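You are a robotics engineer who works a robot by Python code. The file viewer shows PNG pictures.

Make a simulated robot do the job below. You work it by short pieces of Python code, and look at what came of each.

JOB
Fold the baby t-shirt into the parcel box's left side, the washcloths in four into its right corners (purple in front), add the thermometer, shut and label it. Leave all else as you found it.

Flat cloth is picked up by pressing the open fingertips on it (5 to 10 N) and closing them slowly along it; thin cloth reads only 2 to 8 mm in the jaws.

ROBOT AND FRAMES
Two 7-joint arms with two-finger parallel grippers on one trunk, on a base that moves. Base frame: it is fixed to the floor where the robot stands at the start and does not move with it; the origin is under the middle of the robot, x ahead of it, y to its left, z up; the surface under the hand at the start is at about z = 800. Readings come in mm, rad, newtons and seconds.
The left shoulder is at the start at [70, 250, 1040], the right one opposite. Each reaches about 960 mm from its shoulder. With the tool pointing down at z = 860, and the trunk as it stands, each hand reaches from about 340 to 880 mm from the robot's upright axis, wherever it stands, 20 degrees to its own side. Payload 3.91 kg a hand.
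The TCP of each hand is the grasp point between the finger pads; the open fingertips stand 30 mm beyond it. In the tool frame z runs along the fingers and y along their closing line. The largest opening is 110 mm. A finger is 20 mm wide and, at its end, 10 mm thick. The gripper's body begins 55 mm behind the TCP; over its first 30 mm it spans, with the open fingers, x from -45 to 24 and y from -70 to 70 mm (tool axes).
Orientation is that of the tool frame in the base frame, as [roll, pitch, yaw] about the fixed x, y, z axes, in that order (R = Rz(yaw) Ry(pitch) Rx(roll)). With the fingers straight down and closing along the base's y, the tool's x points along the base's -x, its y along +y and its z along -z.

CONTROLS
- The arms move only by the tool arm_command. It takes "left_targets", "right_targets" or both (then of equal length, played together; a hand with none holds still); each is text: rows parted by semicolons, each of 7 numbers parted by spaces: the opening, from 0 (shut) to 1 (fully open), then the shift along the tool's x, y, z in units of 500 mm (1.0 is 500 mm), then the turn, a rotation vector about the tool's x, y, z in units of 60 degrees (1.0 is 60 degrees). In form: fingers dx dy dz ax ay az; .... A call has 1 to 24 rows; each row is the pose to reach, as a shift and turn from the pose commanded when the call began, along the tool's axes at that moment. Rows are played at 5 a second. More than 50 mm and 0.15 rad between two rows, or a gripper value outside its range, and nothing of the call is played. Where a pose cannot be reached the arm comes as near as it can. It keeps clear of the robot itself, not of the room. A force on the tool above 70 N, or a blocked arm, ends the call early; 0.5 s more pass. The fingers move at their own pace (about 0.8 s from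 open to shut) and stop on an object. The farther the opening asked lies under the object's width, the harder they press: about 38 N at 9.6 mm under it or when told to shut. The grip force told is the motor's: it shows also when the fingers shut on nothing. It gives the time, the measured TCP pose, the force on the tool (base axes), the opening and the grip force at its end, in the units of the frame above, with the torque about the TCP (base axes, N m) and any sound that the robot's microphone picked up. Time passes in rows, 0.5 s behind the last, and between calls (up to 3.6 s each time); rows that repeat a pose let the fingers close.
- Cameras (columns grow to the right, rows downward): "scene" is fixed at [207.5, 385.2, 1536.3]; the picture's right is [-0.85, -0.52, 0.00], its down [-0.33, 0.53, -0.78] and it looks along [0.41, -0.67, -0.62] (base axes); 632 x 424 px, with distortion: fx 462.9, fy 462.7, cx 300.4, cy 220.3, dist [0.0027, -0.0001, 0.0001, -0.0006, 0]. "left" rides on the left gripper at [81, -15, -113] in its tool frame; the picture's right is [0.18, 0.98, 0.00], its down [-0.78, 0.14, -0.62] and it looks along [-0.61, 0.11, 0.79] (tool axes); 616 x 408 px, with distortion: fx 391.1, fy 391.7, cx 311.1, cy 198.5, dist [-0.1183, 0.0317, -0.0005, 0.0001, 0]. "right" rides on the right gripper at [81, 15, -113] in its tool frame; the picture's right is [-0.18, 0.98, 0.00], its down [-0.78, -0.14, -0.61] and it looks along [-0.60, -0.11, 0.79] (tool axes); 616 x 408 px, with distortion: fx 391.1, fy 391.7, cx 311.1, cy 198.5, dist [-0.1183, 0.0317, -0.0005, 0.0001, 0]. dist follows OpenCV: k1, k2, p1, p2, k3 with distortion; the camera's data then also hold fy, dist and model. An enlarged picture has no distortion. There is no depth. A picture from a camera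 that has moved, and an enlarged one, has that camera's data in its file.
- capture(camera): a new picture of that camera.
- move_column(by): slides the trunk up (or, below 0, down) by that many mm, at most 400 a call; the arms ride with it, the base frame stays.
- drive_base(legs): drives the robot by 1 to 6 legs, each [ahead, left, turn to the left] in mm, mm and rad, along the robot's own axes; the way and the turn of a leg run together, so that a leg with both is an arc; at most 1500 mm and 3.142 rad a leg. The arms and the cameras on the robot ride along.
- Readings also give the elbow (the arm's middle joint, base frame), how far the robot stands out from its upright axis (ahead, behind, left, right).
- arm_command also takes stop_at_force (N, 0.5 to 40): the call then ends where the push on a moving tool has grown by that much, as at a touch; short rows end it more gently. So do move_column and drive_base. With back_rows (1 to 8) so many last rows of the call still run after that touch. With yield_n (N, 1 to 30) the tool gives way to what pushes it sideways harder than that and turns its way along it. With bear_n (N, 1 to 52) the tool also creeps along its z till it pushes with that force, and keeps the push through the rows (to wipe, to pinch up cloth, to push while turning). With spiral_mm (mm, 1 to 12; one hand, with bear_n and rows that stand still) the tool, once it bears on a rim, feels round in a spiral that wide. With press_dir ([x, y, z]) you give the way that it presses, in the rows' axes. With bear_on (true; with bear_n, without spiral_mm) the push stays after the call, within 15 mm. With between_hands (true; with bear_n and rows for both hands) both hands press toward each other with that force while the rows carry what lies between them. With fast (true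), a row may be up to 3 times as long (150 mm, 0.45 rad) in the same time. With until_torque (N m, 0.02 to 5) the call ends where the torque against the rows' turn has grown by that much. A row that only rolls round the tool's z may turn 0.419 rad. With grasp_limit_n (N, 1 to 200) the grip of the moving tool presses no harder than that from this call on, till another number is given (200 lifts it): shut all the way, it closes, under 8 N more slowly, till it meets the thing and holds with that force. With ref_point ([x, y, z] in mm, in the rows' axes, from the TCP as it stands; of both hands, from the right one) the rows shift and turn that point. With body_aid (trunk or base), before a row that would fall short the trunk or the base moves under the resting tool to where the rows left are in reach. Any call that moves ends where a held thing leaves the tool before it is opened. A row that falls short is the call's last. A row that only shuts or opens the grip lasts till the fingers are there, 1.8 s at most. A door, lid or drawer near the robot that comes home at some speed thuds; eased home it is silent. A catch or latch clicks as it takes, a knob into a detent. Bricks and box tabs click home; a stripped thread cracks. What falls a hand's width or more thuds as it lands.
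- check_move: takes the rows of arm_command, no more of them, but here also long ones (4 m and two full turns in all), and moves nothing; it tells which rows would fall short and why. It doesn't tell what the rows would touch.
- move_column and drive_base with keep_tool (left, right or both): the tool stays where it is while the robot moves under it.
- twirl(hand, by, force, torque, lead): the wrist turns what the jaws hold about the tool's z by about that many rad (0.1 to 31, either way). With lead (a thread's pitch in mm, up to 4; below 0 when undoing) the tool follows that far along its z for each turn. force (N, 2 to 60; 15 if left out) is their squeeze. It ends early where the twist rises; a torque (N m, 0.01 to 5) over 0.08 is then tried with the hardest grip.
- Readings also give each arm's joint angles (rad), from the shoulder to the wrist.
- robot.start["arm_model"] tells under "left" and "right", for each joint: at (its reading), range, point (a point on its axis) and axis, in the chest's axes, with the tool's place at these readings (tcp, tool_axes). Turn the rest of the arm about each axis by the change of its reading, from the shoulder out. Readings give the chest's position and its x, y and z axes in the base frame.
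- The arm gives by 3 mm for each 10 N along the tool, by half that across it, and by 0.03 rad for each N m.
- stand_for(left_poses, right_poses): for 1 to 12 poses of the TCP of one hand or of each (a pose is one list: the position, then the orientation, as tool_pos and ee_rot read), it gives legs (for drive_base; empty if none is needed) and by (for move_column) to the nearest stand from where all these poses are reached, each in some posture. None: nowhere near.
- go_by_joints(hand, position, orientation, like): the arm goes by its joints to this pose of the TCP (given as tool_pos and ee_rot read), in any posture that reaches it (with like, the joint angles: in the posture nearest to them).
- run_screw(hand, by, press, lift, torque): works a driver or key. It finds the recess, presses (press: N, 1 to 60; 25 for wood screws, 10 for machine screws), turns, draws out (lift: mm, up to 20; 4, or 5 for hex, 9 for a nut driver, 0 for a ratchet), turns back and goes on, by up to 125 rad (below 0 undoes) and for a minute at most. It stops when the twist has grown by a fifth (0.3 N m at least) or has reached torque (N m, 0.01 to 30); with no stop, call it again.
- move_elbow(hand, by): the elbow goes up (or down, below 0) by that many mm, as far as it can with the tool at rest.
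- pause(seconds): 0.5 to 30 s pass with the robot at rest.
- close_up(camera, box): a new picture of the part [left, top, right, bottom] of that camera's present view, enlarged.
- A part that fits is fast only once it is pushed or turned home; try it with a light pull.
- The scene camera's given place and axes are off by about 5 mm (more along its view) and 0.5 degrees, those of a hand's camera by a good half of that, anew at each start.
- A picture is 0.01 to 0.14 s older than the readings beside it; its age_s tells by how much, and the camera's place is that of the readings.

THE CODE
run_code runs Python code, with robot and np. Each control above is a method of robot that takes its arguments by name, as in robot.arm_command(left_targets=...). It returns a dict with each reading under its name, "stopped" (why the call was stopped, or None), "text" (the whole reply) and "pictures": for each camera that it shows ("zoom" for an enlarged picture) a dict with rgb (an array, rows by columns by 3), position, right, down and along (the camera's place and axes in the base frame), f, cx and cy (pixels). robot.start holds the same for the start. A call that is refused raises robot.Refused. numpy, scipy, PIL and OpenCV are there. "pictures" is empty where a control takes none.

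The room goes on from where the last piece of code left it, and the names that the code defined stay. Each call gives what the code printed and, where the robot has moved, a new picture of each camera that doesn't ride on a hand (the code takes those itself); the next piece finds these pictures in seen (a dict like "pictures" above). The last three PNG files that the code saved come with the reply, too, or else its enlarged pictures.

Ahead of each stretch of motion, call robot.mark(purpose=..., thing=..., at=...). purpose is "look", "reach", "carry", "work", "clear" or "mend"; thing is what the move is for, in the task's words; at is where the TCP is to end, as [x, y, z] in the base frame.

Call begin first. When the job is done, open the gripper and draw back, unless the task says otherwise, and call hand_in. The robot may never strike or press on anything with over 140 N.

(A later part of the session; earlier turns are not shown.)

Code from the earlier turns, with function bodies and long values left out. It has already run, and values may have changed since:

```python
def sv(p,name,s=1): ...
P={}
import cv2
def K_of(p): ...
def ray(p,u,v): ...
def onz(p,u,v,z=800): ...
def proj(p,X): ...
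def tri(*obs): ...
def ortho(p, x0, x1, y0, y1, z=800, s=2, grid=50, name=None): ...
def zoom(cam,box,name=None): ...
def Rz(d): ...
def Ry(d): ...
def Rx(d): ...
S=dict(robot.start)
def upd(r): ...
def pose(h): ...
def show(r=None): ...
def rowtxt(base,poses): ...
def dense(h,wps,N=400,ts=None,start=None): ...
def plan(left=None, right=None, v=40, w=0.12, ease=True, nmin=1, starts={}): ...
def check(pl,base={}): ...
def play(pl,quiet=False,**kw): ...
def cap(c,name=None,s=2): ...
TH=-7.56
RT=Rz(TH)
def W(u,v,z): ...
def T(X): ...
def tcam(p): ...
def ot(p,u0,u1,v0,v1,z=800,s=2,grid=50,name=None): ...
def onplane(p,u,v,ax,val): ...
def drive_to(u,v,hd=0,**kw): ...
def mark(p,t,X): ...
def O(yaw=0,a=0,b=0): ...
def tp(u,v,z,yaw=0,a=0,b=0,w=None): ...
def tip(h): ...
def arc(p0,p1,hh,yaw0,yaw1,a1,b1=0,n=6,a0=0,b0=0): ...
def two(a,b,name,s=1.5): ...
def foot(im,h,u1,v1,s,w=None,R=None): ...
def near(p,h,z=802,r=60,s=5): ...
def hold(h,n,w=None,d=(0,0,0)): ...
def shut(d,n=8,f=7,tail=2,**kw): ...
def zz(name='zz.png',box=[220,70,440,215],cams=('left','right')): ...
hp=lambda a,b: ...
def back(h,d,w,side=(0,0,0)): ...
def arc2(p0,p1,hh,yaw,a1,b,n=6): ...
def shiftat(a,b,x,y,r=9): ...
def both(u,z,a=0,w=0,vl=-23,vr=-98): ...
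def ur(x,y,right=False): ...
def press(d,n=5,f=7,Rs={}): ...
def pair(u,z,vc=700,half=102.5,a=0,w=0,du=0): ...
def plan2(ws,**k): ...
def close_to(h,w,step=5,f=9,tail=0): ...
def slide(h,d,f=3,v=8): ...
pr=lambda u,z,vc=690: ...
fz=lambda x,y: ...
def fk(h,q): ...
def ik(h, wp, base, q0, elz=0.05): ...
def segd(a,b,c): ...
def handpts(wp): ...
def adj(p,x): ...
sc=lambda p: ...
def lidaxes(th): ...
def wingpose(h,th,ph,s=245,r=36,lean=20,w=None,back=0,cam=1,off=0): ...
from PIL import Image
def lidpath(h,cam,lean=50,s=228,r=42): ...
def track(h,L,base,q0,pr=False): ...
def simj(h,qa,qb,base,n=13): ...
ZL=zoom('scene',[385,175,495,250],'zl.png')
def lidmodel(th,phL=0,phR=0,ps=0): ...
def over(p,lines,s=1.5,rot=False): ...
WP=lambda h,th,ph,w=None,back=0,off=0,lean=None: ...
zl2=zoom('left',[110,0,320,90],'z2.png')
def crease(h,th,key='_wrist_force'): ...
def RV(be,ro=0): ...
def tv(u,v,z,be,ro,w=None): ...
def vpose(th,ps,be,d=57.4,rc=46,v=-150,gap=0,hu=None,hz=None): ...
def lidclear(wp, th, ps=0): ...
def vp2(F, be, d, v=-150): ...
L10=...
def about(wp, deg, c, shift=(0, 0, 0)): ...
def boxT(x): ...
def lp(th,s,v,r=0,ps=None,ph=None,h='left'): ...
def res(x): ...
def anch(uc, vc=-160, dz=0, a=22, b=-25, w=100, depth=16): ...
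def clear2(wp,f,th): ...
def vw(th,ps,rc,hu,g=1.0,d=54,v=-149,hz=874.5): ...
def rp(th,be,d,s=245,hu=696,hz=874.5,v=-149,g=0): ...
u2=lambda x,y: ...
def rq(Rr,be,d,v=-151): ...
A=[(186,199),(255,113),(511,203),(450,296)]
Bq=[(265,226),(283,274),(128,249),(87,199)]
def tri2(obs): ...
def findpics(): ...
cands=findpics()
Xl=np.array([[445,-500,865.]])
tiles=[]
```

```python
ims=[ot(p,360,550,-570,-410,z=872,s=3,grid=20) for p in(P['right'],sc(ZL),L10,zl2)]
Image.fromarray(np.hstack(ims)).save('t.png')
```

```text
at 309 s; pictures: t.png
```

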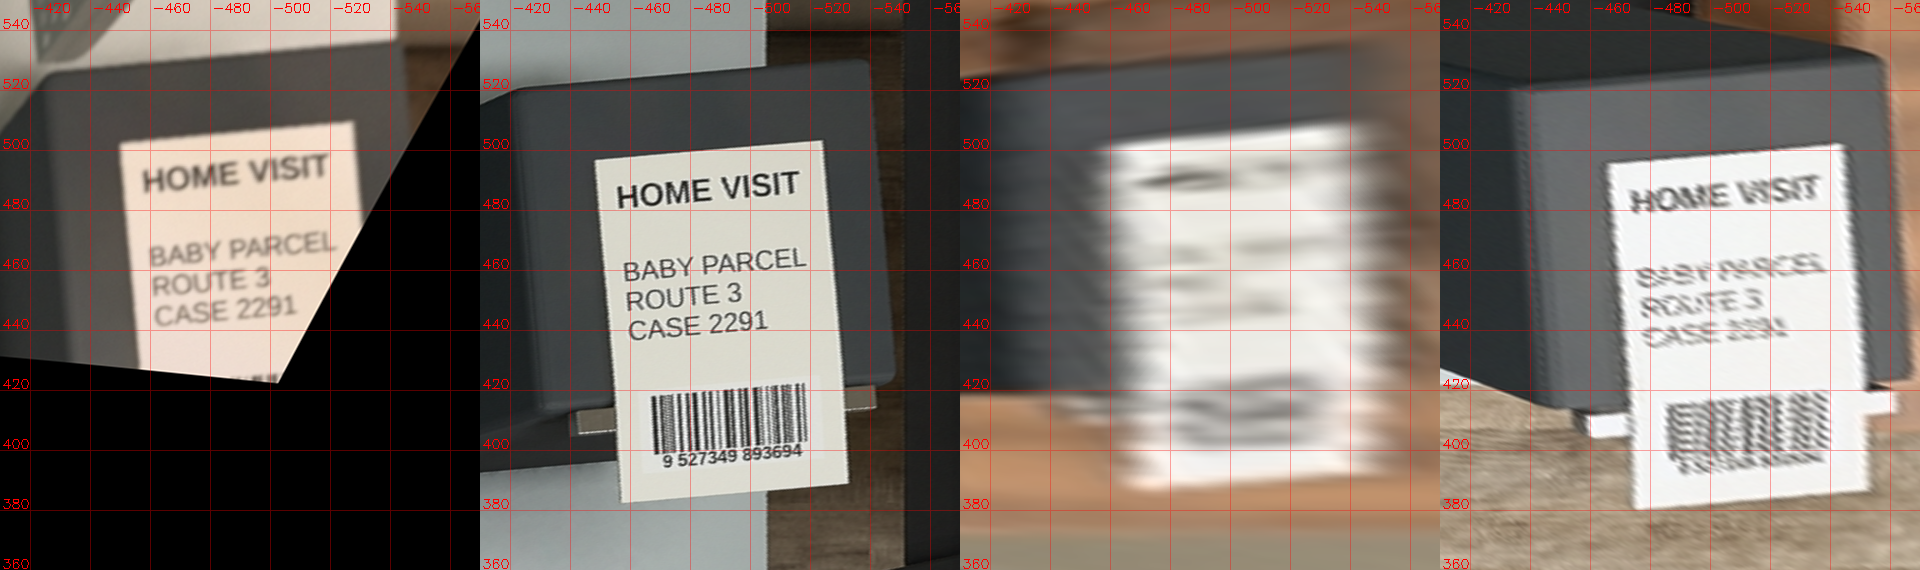

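```python
def tl(u,v,z,be,yaw=0,w=None,ro=90):
    R=RT@Rz(yaw)@RV(be,ro); return (W(u,v,z)-30*R[:,2],R,None if w is None else w/110)
def labpath(be):
    return [tl(400,-200,950,65),tl(385,-330,950,50),tl(360,-470,915,be+5,3),tl(367,-495,875+40*np.sin(np.radians(be)),be,4.3),tl(407,-492,875,be,4.3),tl(416,-491,930,be,4.3),tl(450,-330,945,be,2),tl(478,-163,930,be),tl(478,-163,887,be),tl(440,-163,905,be)]
for be in(22,30):
  for bu,bv,cz in[(-70,-161,1220),(-70,-161,1100),(-150,-161,1220),(-150,-161,1100),(-200,-161,1150),(-150,-100,1150)]:
    e,m,j,out=track('right',labpath(be),(bu,bv,0,cz),S['right_joint angles'])
    print(be,bu,bv,cz,'err',round(e,1),'margin',np.round(m,2),'pick q',np.round(out[3][0],2),'elbow',np.round(out[3][2][3]))
```

```text
22 -70 -161 1220 err 8.7 margin [0.8 0.6 0.5 0.  1.9 0.2 2.5] pick q [-0.3  1.3 -0.6  2.4 -0.7 -0.9  0.2] elbow [ -19. -797. 1120.]
22 -70 -161 1100 err 74.1 margin [1.3 0.7 0.7 0.  1.6 0.1 2.6] pick q [ 0.8  1.7 -1.4  2.5 -0.6 -0.7  0.4] elbow [ -12. -810. 1114.]
22 -150 -161 1220 err 0.0 margin [1.4 0.7 0.6 0.1 1.8 0.4 2.6] pick q [ 0.4  1.3 -1.2  2.3 -0.5 -0.9  0.2] elbow [ -26. -793. 1119.]
22 -150 -161 1100 err 12.3 margin [1.3 0.7 0.7 0.  1.6 0.3 2.7] pick q [ 0.7  1.5 -1.1  2.5 -0.1 -0.9 -0. ] elbow [ -41. -806. 1061.]
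22 -200 -161 1150 err 0.0 margin [1.3 0.7 0.7 0.2 1.7 0.5 2.7] pick q [ 0.9  1.3 -1.4  2.3 -0.2 -0.9  0.1] elbow [ -47. -795. 1083.]
22 -150 -100 1150 err 0.0 margin [1.3 0.9 0.7 0.1 1.7 0.4 2.7] pick q [ 0.7  1.6 -1.3  2.3 -0.4 -0.7  0.2] elbow [ -66. -749. 1139.]
30 -70 -161 1220 err 17.4 margin [0.9 0.6 0.5 0.  1.9 0.2 2.5] pick q [-0.3  1.4 -0.5  2.5 -0.4 -0.9  0. ] elbow [ -10. -801. 1137.]
30 -70 -161 1100 err 68.9 margin [1.3 0.7 0.8 0.  1.6 0.1 2.5] pick q [ 1.   1.7 -1.4  2.5  0.1 -0.6 -0.1] elbow [ -24. -809. 1119.]
30 -150 -161 1220 err 0.0 margin [1.4 0.7 0.6 0.1 1.8 0.4 2.6] pick q [ 0.6  1.4 -1.2  2.3 -0.2 -0.9  0. ] elbow [ -19. -795. 1135.]
30 -150 -161 1100 err 5.0 margin [1.3 0.7 0.8 0.  1.6 0.3 2.8] pick q [ 1.1  1.5 -1.4  2.5  0.2 -0.9 -0.2] elbow [ -33. -806. 1077.]
30 -200 -161 1150 err 0.0 margin [1.3 0.7 0.8 0.2 1.7 0.5 2.8] pick q [ 1.1  1.4 -1.5  2.3  0.1 -0.9 -0.1] elbow [ -39. -795. 1099.]
30 -150 -100 1150 err 0.0 margin [1.3 0.9 0.7 0.1 1.7 0.4 2.7] pick q [ 1.3  1.6 -1.8  2.3  0.  -0.7 -0.1] elbow [ -70. -749. 1143.]
at 309 s; pictures: none, as the robot has not moved
```

```python
wr=[rq((456,873),75,59)]
pl=plan(right=wr,v=2,w=0.05,nmin=2); pl['right']+=[wr[-1]]
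mark('work','press the box lid and front wall home',wr[-1][0])
play(pl,quiet=True); print('F right',RT.T@np.array(S['right_wrist_force']),'left',RT.T@np.array(S['left_wrist_force']))
zs0=zoom('scene',[290,335,380,405])
wr=[rq((456,882),75,76),tv(420,-175,925,70,90,60),tv(440,-290,965,58,90,40)]
wl=[anch(692,-157,0),anch(694,-140,45,w=80),tp(670,-20,975,-90,5,-32,40)]
pl=plan(left=wl,right=wr,v=30); r=check(pl)
if 'every row is in reach' in r['text']:
    mark('clear','parcel box',wr[-1][0])
    play(pl); print(tip('left'),tip('right'))
    R18=cap('right'); L18=cap('left'); two(L18,R18,'h.png')
    zs=zoom('scene',[290,335,380,405]); Image.fromarray(np.hstack([zs0['rgb'],zs['rgb']])).save('s.png')
```

```text
F right [-11.6   0.8   4.1] left [ 8.8 -0.2 -0.3]
9 rows; check: every row is in reach
t 313.7 stopped: None
  left [662.1, -91.9, 999.4] [3.061, 0.553, 1.391] F [0.8, -1.0, 0.2] w 40.3 g 0.1 q [1.709, 0.562, -1.983, 1.225, 2.309, -0.965, -1.208] el [381.4, 237.4, 1260.4]
  right [384.7, -343.1, 990.6] [-2.565, 0.0, -1.705] F [0.0, 0.3, 0.0] w 40.6 g 0.1 q [1.974, 0.536, -2.236, 2.311, 0.902, -1.162, 0.401] el [245.6, -642.2, 1348.3]
  >> ["left joints allow a turn about the tool's z of: [1.92, -4.363]", "right joints allow a turn about the tool's z of: [3.665, -3.665]"]
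[670.1 -19.8 974. ] [ 442.9 -289.5  965.5]
at 314 s; pictures: scene, h.png, s.png
```

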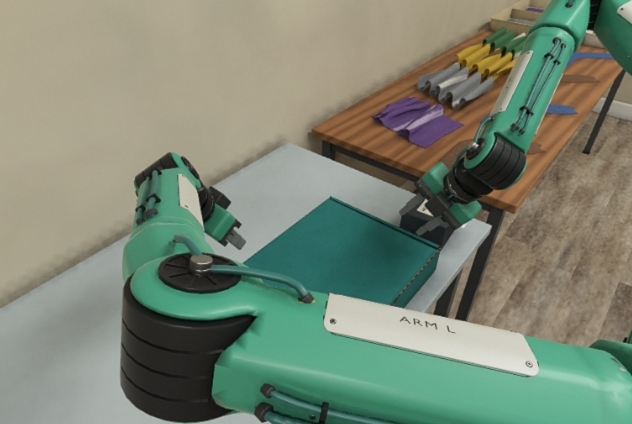

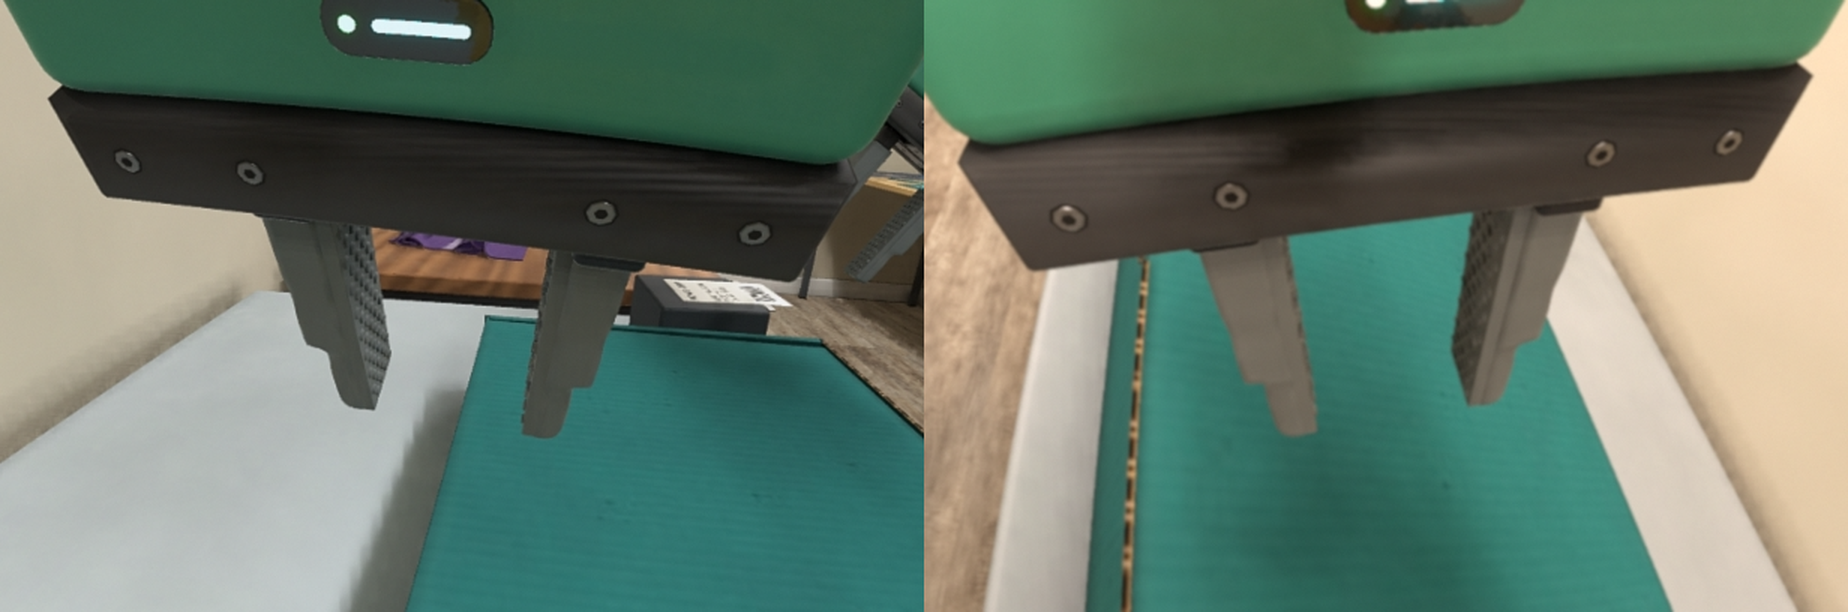

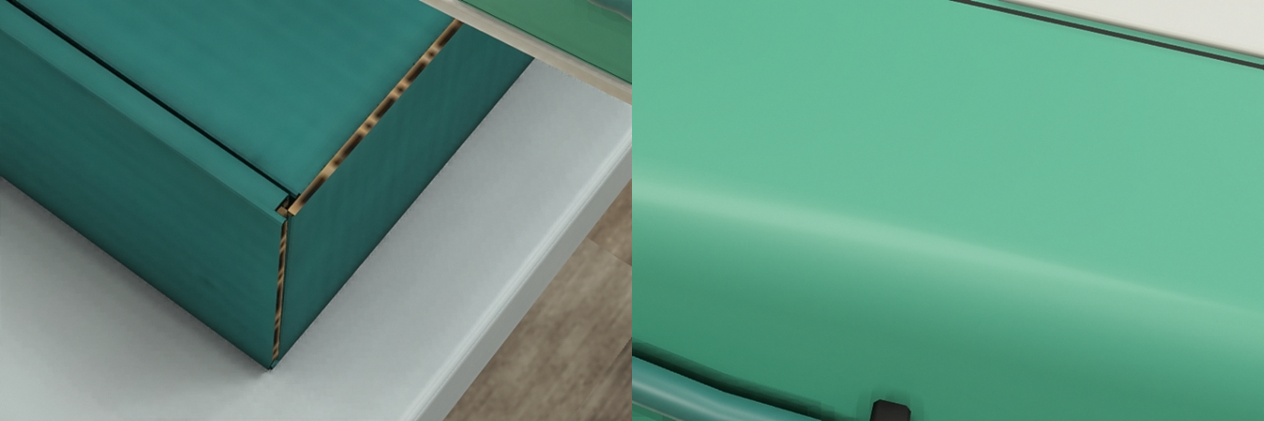

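```python
mark('reach','label',W(367,-495,892))
drive_to(-172,-161)
x,y,th=S['robot x, y, heading']; b=T([x,y,0]); B=(b[0],b[1],np.degrees(th)-TH,S['chest position'][2])
BE=22
def lg(back=0,w=None,dz=0,du=0,dv=0,be=BE,base=(407,-491.6,875)):
    wp=tl(base[0]+du,base[1]+dv,base[2]+dz,be,4.3,w); return (wp[0]-back*wp[1][:,2],wp[1],wp[2])
wps=[tl(345,-430,925,36,3,36),lg(48,32,dz=-8)]
pl=plan(right=wps,v=36); r=check(pl)
print([np.round(T(x[0]+30*x[1][:,2])).astype(int).tolist() for x in pl['right']])
print([np.round(handpts(x).min(0)).astype(int).tolist() for x in pl['right']][-1])
zs=zoom('scene',[340,190,500,320],'s.png')
```

```text
t 315.3 stopped: None
  left [556.0, -74.1, 1001.6] [3.051, 0.556, 1.391] F [0.1, 0.5, 1.1] w 40.3 g 0.0 q [1.709, 0.565, -1.983, 1.23, 2.306, -0.958, -1.21] el [274.3, 255.3, 1260.1]
  right [279.9, -326.4, 990.2] [-2.563, -0.002, -1.703] F [0.2, 0.5, 0.6] w 40.6 g 0.0 q [1.976, 0.536, -2.236, 2.313, 0.902, -1.164, 0.401] el [144.1, -625.3, 1347.5]
base (table axes) [-171.7 -162.7    0. ] -0.003042895726867556
8 rows; check: every row is in reach
[[336, -301, 963], [336, -331, 958], [337, -365, 949], [340, -398, 938], [345, -431, 925], [352, -461, 909], [359, -484, 893], [363, -495, 885]]
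[187, -620, 825]
at 315 s; pictures: scene, s.png
```

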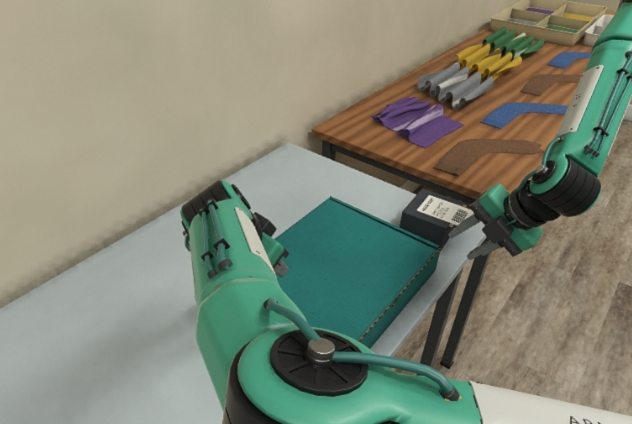

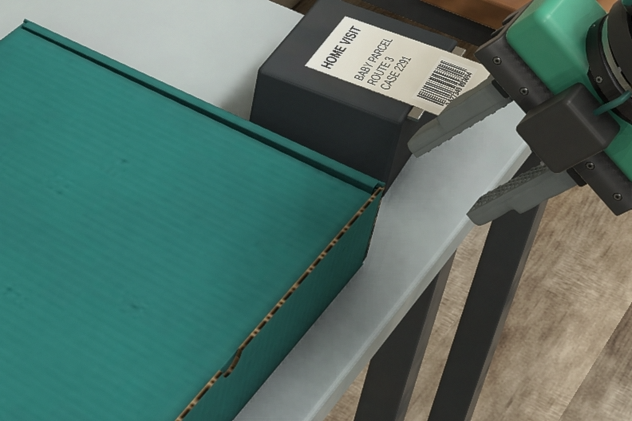

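```python
play(pl); print(tip('right'))
R19=cap('right')
LB=np.array([[499,-447,875],[506,-523,875],[392,-531,875],[386,-455,875],[499,-447,875.]])
Image.fromarray(over(R19,[LB],2,rot=True)).save('h.png')
zs=zoom('scene',[410,185,500,250]); Image.fromarray(over(sc(zs),[LB],1.5)).save('s.png')
```

```text
t 318.2 stopped: None
  left [556.8, -75.8, 1000.3] [3.054, 0.556, 1.391] F [-0.3, -0.8, -0.6] w 40.3 g 0.0 q [1.698, 0.565, -1.969, 1.223, 2.295, -0.963, -1.208] el [278.9, 253.8, 1257.9]
  right [267.4, -535.2, 895.2] [-1.957, -0.002, -1.63] F [-0.1, -0.1, 0.4] w 32.2 g 0.0 q [1.328, 1.257, -2.168, 2.225, -0.532, -0.993, 0.442] el [-75.7, -783.2, 1180.7]
  >> ["right joints allow a turn about the tool's z of: [2.793, -3.491]"]
[ 363.2 -493.4  883.9]
at 318 s; pictures: scene, h.png, s.png
```

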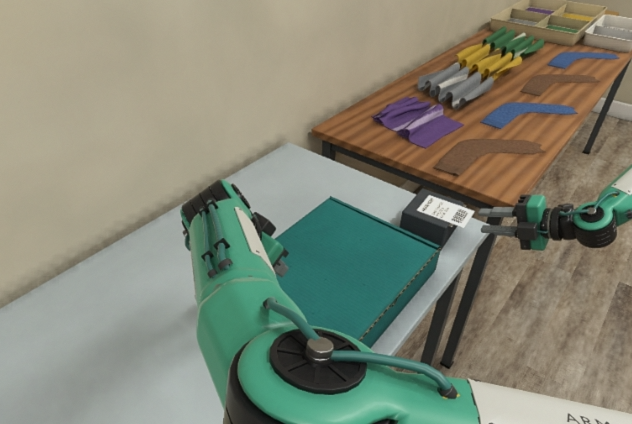

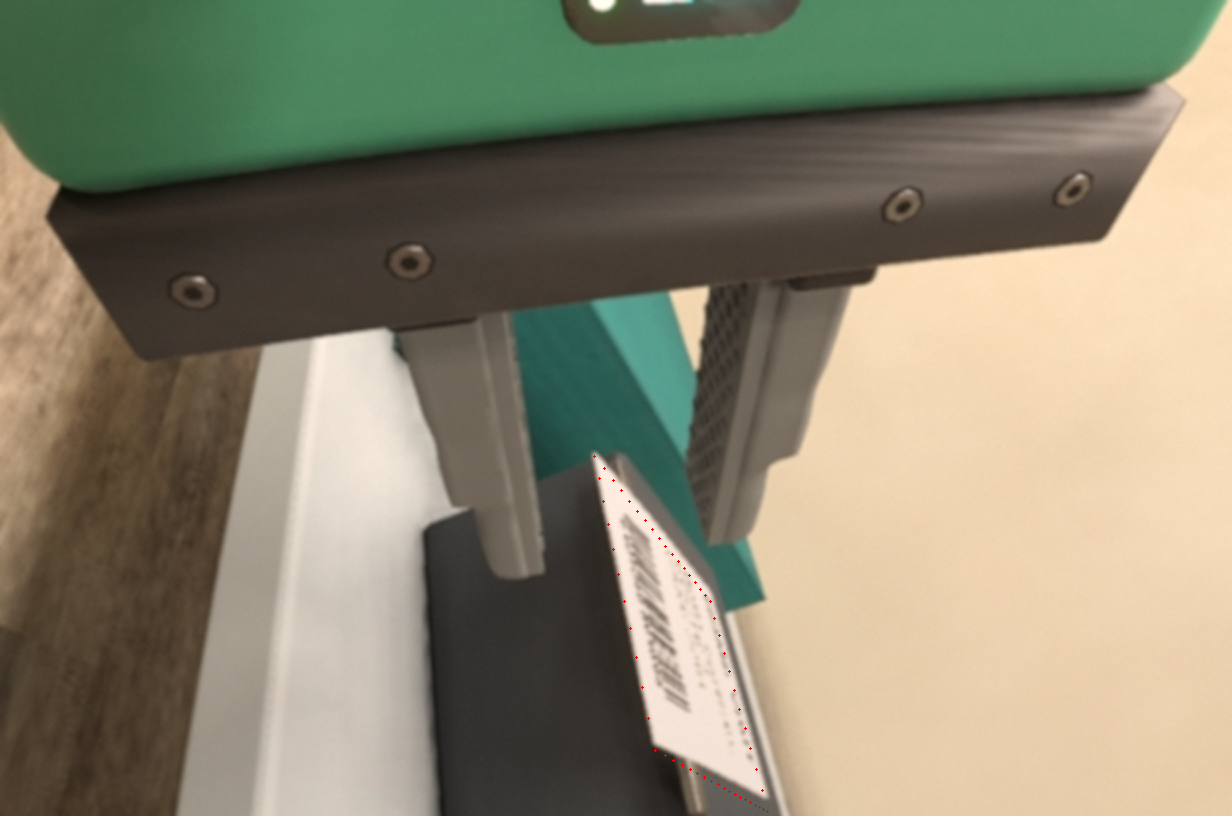

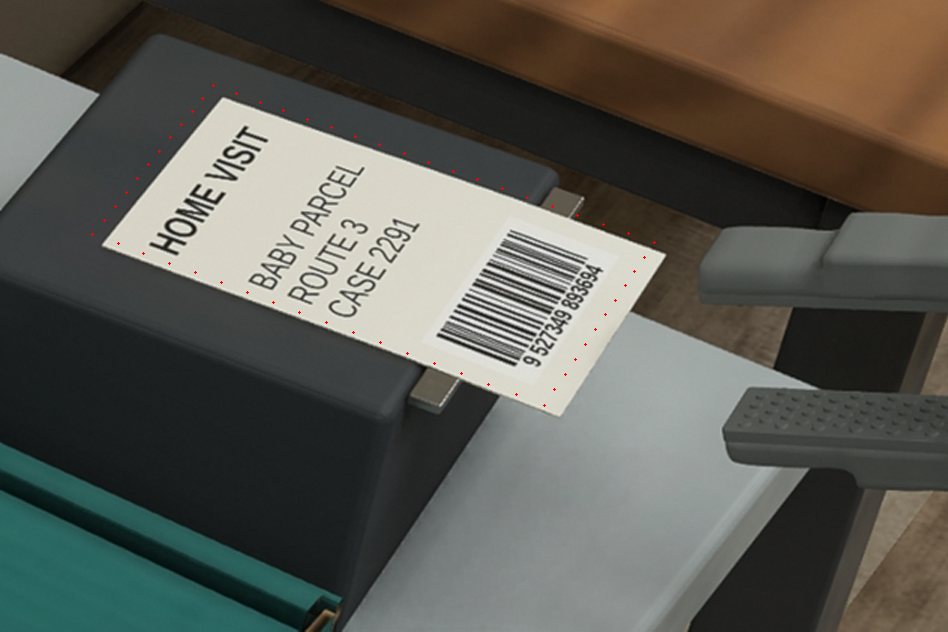

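```python
p,R=pose('right'); w=S['right_width']
for sy in(1,-1):
    X=T(p+R@np.array([10,sy*w/2,30.])); q=proj(tcam(R19),X)[0]; print('finger corner',np.round(X,1),np.round([(615-q[0]+.5)*2-.5,(407-q[1]+.5)*2-.5]))
    X=T(p+R@np.array([-10,sy*w/2,30.])); print('  scene',np.round((proj(tcam(sc(zs)),X)[0]+.5)*1.5-.5))
for a_,b_ in[((594,453),(560,416)),((652,743),(666,255)),((767,798),(222,97))]:
    X,e=tri2([(R19,u2(*a_)),(sc(zs),((b_[0]+.5)/1.5-.5,(b_[1]+.5)/1.5-.5))]); print(np.round(X,1),e)
```

```text
finger corner [ 357.9 -503.8  869. ] [544. 579.]
  scene [710. 415.]
finger corner [ 370.  -502.9  898.8] [701. 554.]
  scene [689. 296.]
[ 382.5 -455.5  874.9] [1.5, 1.5]
[ 388.4 -530.   874.8] [1.0, 1.0]
[ 501.6 -519.5  876.1] [0.8, 0.8]
at 318 s; pictures: none, as the robot has not moved
```

```python
LG=(406,-492,877)
wps=[tl(385,-493.4,879,BE,4.3,24),tl(*LG,BE,4.3,14)]
pl=plan(right=wps,v=14); pl['right']+=[tl(*LG,BE,4.3,0)]*2
mark('reach','label',wps[-1][0])
play(pl); print(tip('right'),S['right_torque'])
R20=cap('right'); Image.fromarray(over(R20,[LB],2,rot=True)).save('h.png')
zs=zoom('scene',[410,185,500,250]); Image.fromarray(over(sc(zs),[LB],1.5)).save('s.png')
```

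```text
t 320.1 stopped: None
  left [556.6, -75.5, 1000.1] [3.054, 0.556, 1.391] F [-0.5, 0.6, 0.4] w 40.3 g 0.0 q [1.696, 0.564, -1.969, 1.223, 2.295, -0.965, -1.208] el [278.9, 253.8, 1257.9]
  right [313.5, -541.3, 893.2] [-1.939, 0.003, -1.626] F [0.3, -0.1, 6.9] w 0.1 g 37.1 q [1.333, 1.19, -2.117, 2.121, -0.489, -0.941, 0.457] el [-51.7, -775.5, 1174.5]
  >> ["right joints allow a turn about the tool's z of: [2.793, -3.665]"]
[ 409.9 -493.2  882.4] [-0.12, -0.31, 0.03]
at 320 s; pictures: scene, h.png, s.png
```

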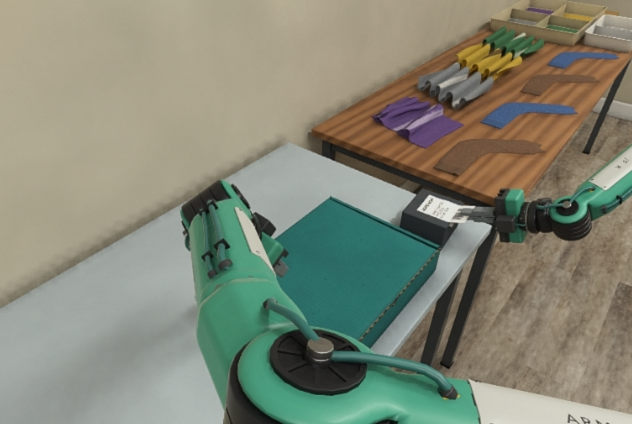

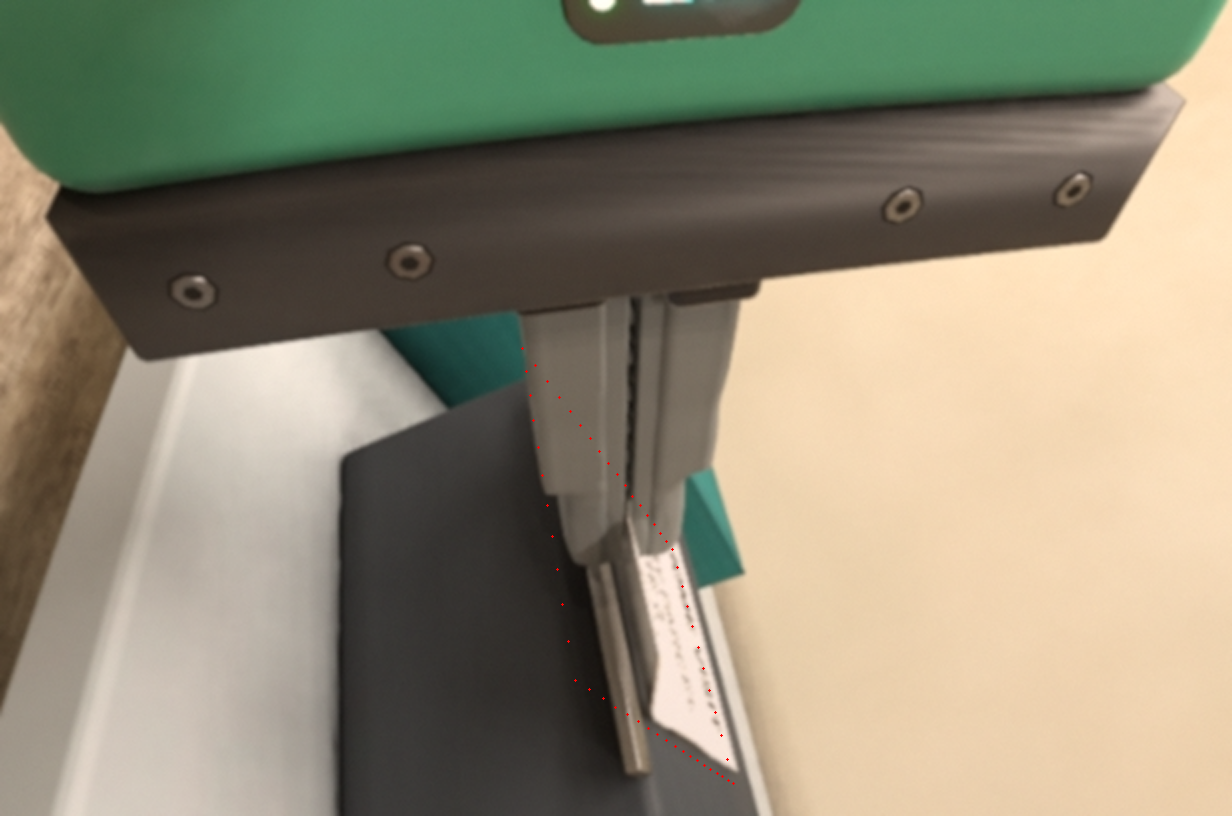

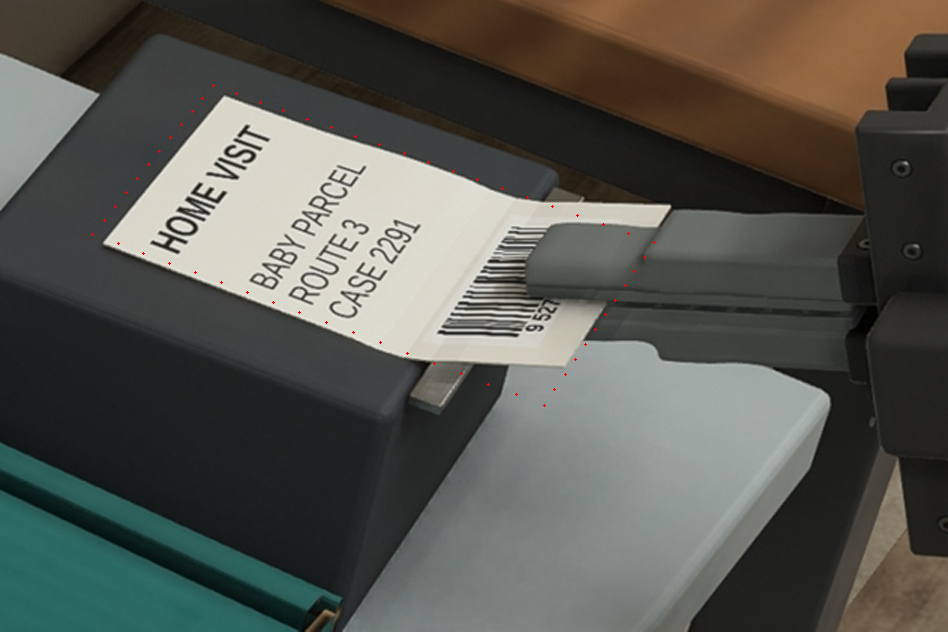

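```python
wps=[tl(407.5,-492,892,BE,4.3,0),tl(410,-491.8,912,BE,4.3,0),tl(411,-491.7,940,BE,4.3,0)]
pl=plan(right=wps,v=6)
mark('carry','label',wps[-1][0])
play(pl,stop_at_force=16); print(tip('right'),S['right_torque'])
R21=cap('right'); Image.fromarray(over(R21,[LB],2,rot=True)).save('h.png')
zs=zoom('scene',[400,165,510,250]); Image.fromarray(over(sc(zs),[LB],1.5)).save('s.png')
```

```text
t 323.0 stopped: None
  left [556.8, -75.8, 1000.3] [3.054, 0.556, 1.391] F [-0.2, 0.1, 0.0] w 40.3 g 0.1 q [1.698, 0.565, -1.969, 1.225, 2.295, -0.963, -1.208] el [278.9, 253.8, 1257.9]
  right [314.1, -540.0, 947.3] [-1.967, 0.001, -1.625] F [0.2, 0.0, -0.6] w 0.1 g 36.9 q [1.442, 1.258, -2.079, 2.218, -0.293, -0.906, 0.293] el [-68.5, -782.0, 1194.3]
  >> ["right joints allow a turn about the tool's z of: [2.967, -3.491]"]
[ 410.  -491.8  935.7] [-0.02, 0.02, -0.01]
at 323 s; pictures: scene, h.png, s.png
```

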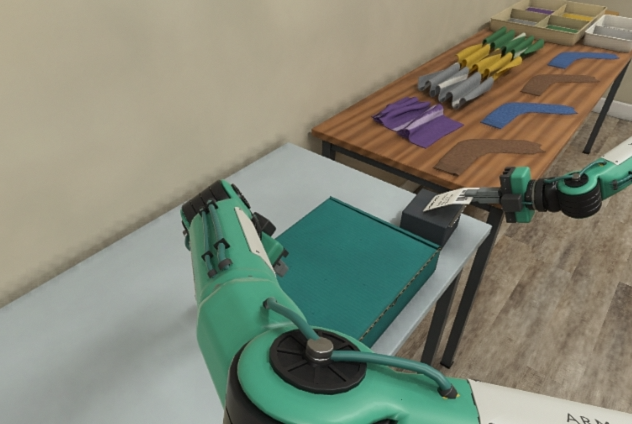

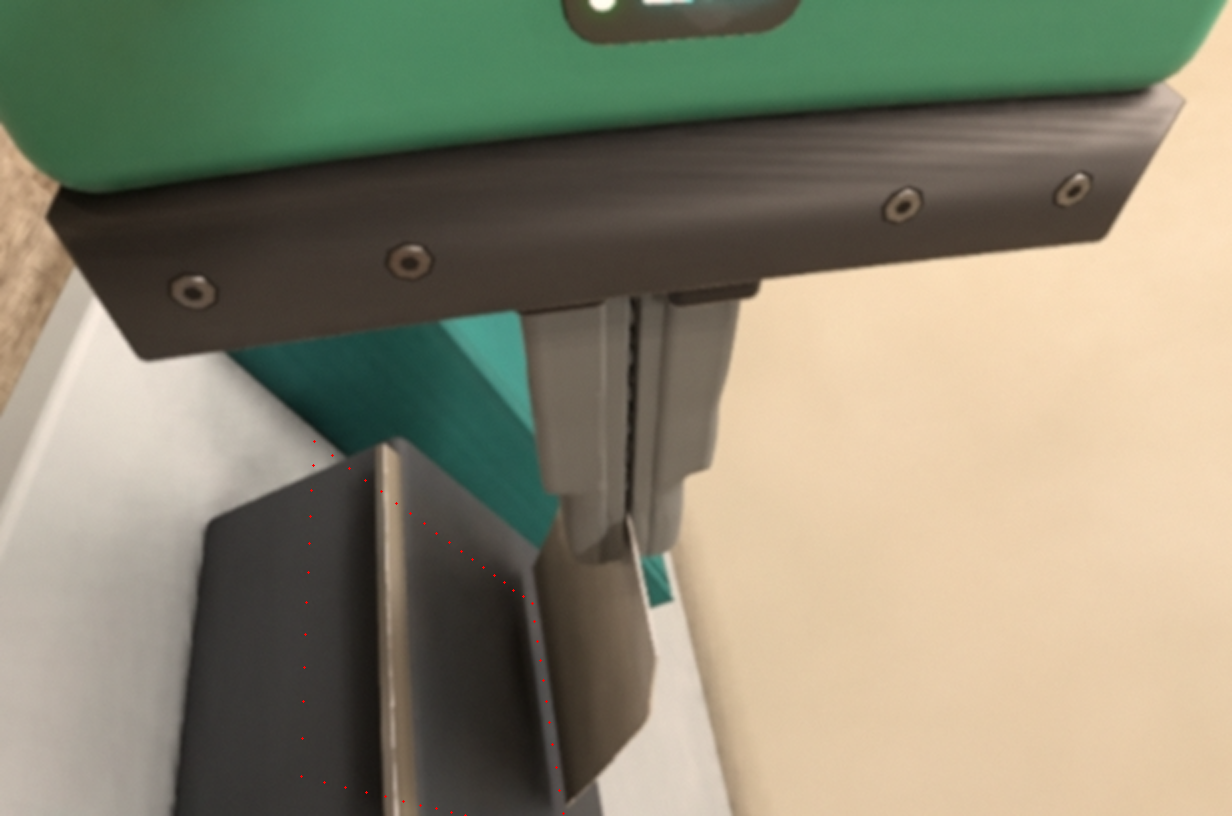

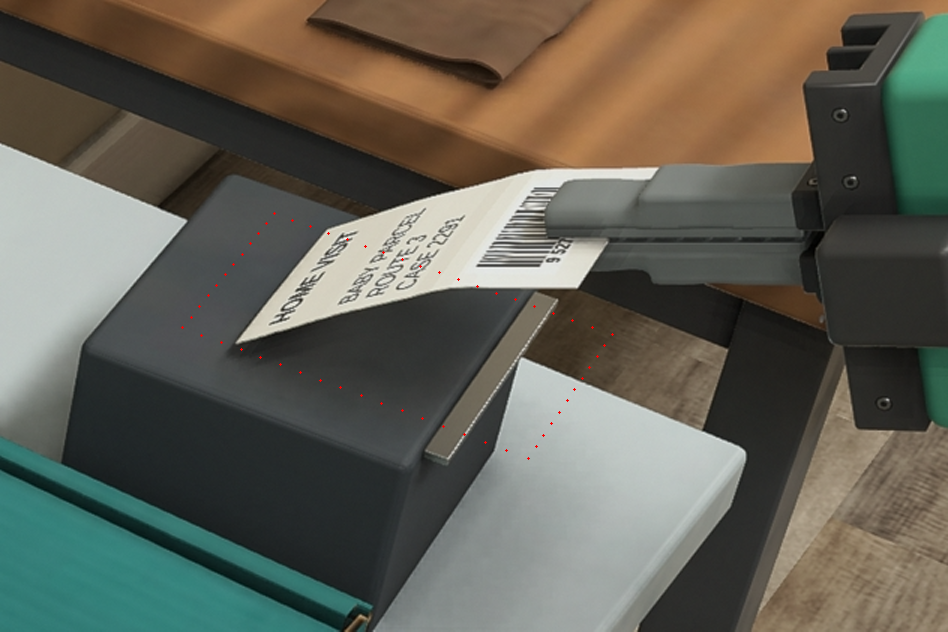

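```python
L22=cap('left'); SC22=cap('scene')
im1=ot(sc(SC22),370,720,-390,60,z=874,s=1.6,grid=50); im2=ot(L18,370,720,-390,60,z=874,s=1.6,grid=50); im3=ot(R18,370,720,-390,60,z=874,s=1.6,grid=50)
Image.fromarray(np.hstack([im1,im2,im3])).save('t.png')
for a_,b_ in[((567,803),(327,229)),((535,567),(237,343)),((650,712),(470,184)),((656,657),(528,171))]:
    X,e=tri2([(R21,u2(*a_)),(sc(zs),((b_[0]+.5)/1.5-.5,(b_[1]+.5)/1.5-.5))]); print(np.round(X,1),e)
```

```text
[ 486.1 -518.1  883. ] [2.2, 2.2]
[ 480.2 -444.   883.2] [3.0, 3.0]
[ 443.6 -515.6  923. ] [3.8, 3.8]
[ 425.7 -513.1  934.1] [1.4, 1.4]
at 323 s; pictures: none, as the robot has not moved
```

View t.png

```text
The path t.png is not an absolute path, it should start with `/`. Maybe you meant /t.png?
```

```python
Image.fromarray(np.hstack([im1,im2,im3])).resize((1800,467)).save('t2.png')
Image.fromarray(im1).save('t3.png')
```

```text
at 323 s; pictures: t2.png, t3.png
```

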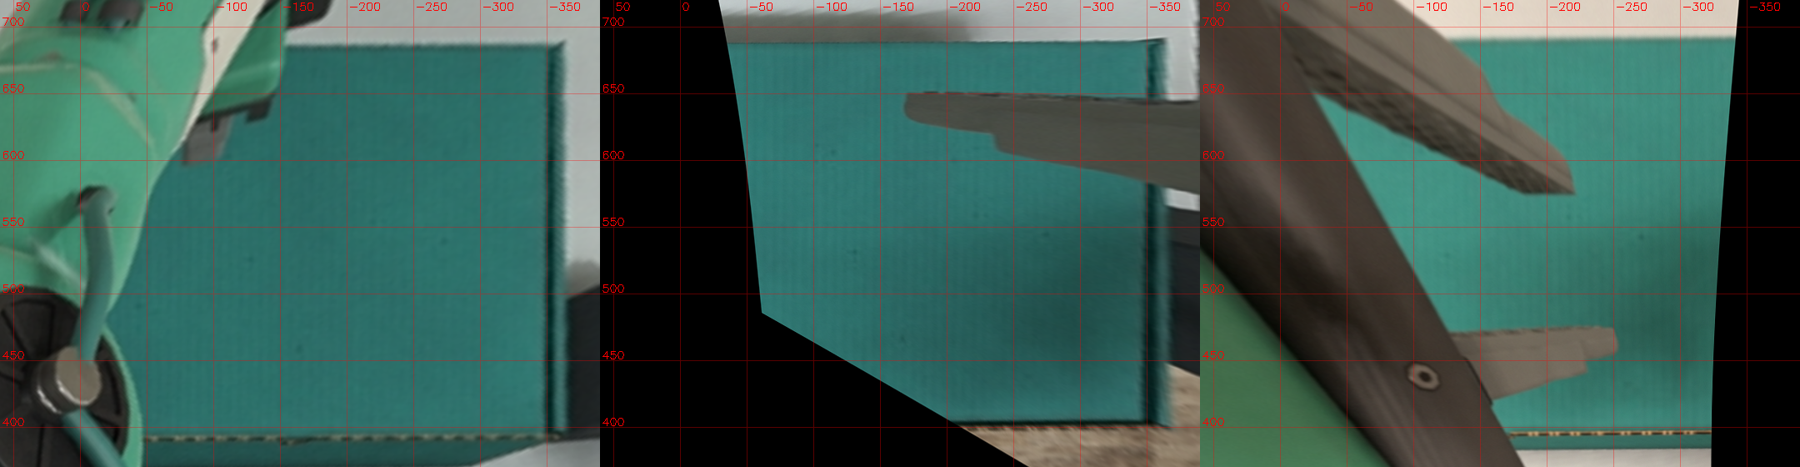

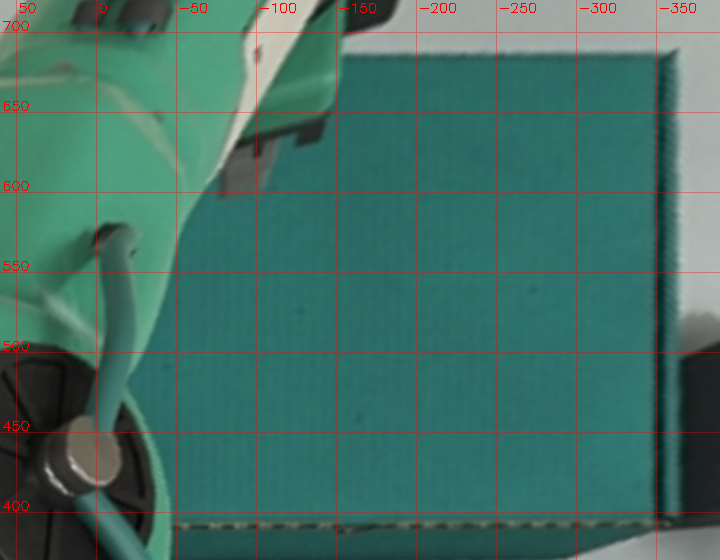

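```python
LV=-166; LZ=874.5
wr=[tl(420,-455,962,22,4,0),tl(470,-290,964,22,1.5,0),tl(496,LV-3,946,22,0.3,0),tl(495.5,LV,LZ+53,22,0.3,0)]
t0=tip('left')
wl=[tp(*(t0+(np.array([562,-88,938])-t0)*k),-90,5*(1-k),-32+17*k,40*(1-k)) for k in(0.15,0.55,0.9,1)]
pl=plan(left=wl,right=wr,v=34)
wr2=[tl(486.5,LV,LZ+40,22.5,0.3,0),tl(480.7,LV,LZ+25,23,0.3,0),tl(478.5,LV,LZ+12,23.5,0.3,0)]
p2=plan(right=wr2,v=9,starts={'right':wr[-1]})
pl['right']+=p2['right']; pl['left']+=[wl[-1]]*len(p2['right'])
r=check(pl)
if 'every row is in reach' in r['text']:
    mark('carry','label',wr2[-1][0])
    play(pl); print(tip('left'),tip('right'),S['right_torque'])
    R23=cap('right'); L23=cap('left'); two(L23,R23,'h.png')
    zs=zoom('scene',[320,220,440,310],'s.png')
```

```text
19 rows; check: every row is in reach
t 327.5 stopped: None
  left [547.9, -153.7, 966.1] [-3.141, 0.264, 1.44] F [0.1, -0.7, -0.4] w 0.1 g 28.9 q [1.742, 0.279, -2.122, 1.107, 2.194, -1.045, -0.962] el [300.1, 143.4, 1277.9]
  right [425.1, -224.3, 896.7] [-1.981, -0.006, -1.695] F [0.3, -0.7, -0.1] w 0.1 g 37.3 q [1.319, 0.297, -1.951, 1.799, 0.033, -1.464, 0.354] el [201.8, -543.2, 1118.1]
  >> ["left joints allow a turn about the tool's z of: [2.094, -4.189]", "right joints allow a turn about the tool's z of: [4.014, -4.014]"]
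[563.4 -88.1 937.1] [ 478.4 -166.3  884.7] [-0.02, 0.0, 0.01]
at 328 s; pictures: scene, h.png, s.png
```

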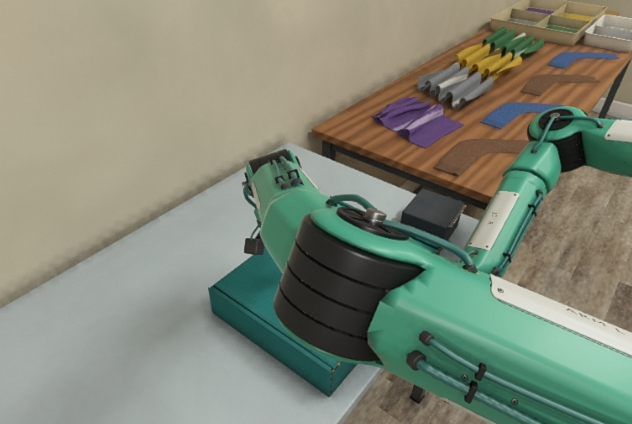

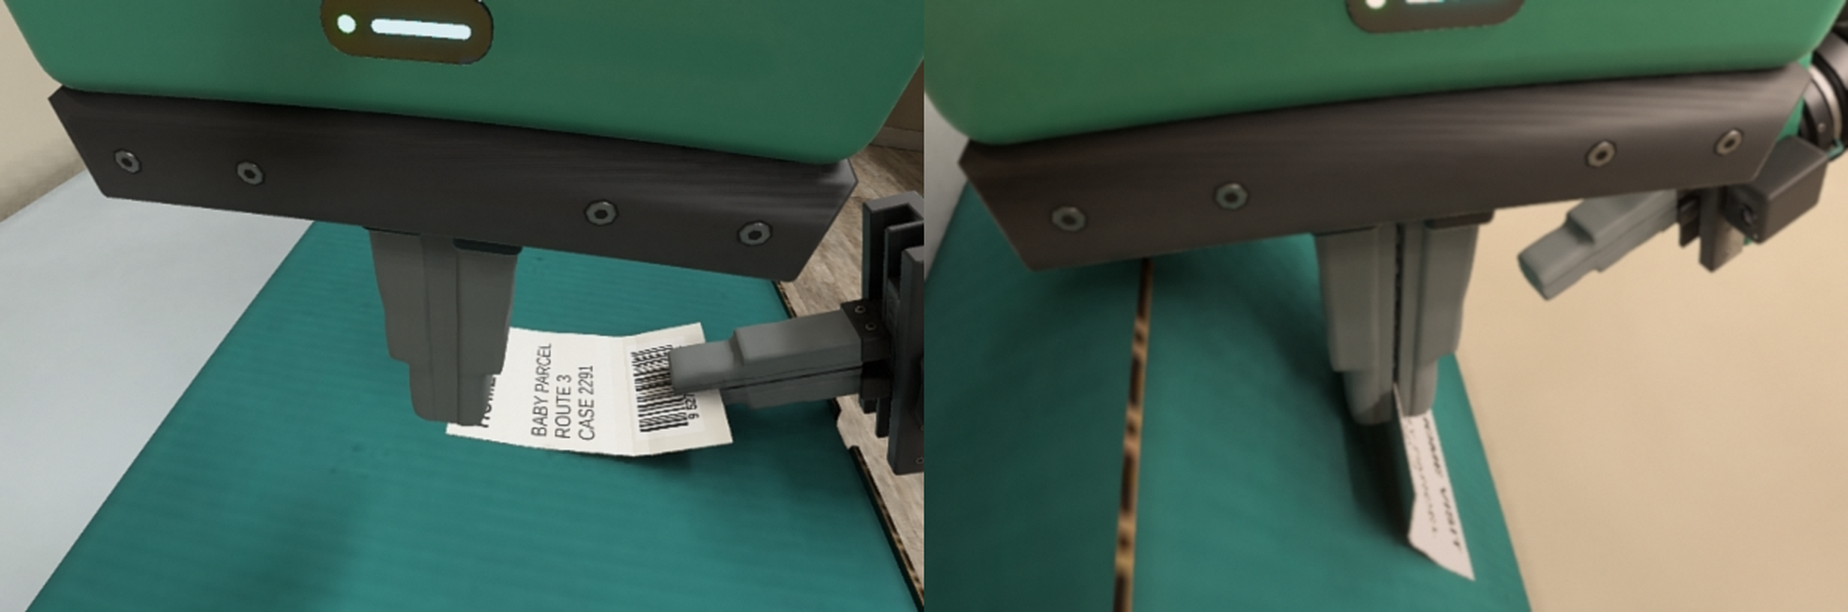

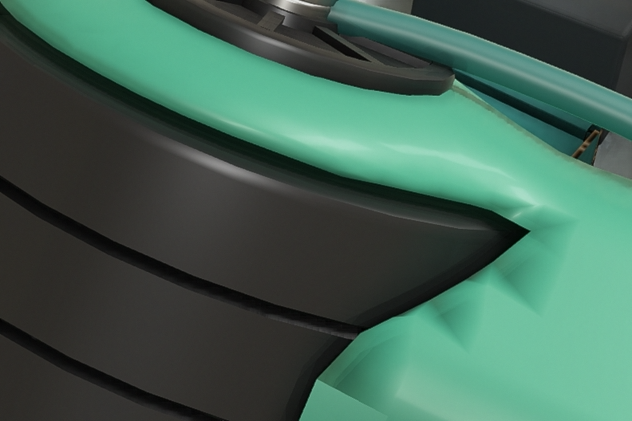

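```python
ot(L23,420,620,-240,-90,z=875,s=3,grid=20,name='t4.png')
wl=[tp(557,-150,897,-90,0,-6,0),tp(556,-164,878,-90,0,-2,0)]
pl=plan(left=wl,v=22); r=check(pl)
mark('work','press the label on',wl[-1][0])
play(pl,quiet=True); print(tip('left'))
press({'left':[0,0,-2]},n=3,f=7)
print('F left',RT.T@np.array(S['left_wrist_force']),'right',RT.T@np.array(S['right_wrist_force']))
R24=cap('right'); L24=cap('left'); two(L24,R24,'h.png')
```

```text
6 rows; check: every row is in reach
[ 553.5 -160.9  877.6]
t 330.3 stopped: None
  left [529.6, -232.1, 905.8] [3.134, 0.034, 1.438] F [-1.0, -0.4, 8.2] w 0.1 g 29.4 q [1.648, 0.007, -2.178, 0.918, 2.051, -1.121, -0.792] el [303.4, 34.5, 1240.9]
  right [425.0, -224.5, 896.7] [-1.981, -0.004, -1.695] F [1.7, 1.4, -0.4] w 0.1 g 37.1 q [1.319, 0.297, -1.953, 1.798, 0.033, -1.463, 0.354] el [200.1, -542.3, 1117.7]
  >> ["left joints allow a turn about the tool's z of: [2.094, -3.84]"]
[array([ 555.8, -161.4,  875.8])] [[0.0, 0.01, -0.02]]
F left [-0.9 -0.5  8.2] right [ 1.5  1.6 -0.4]
at 330 s; pictures: scene, t4.png, h.png
```

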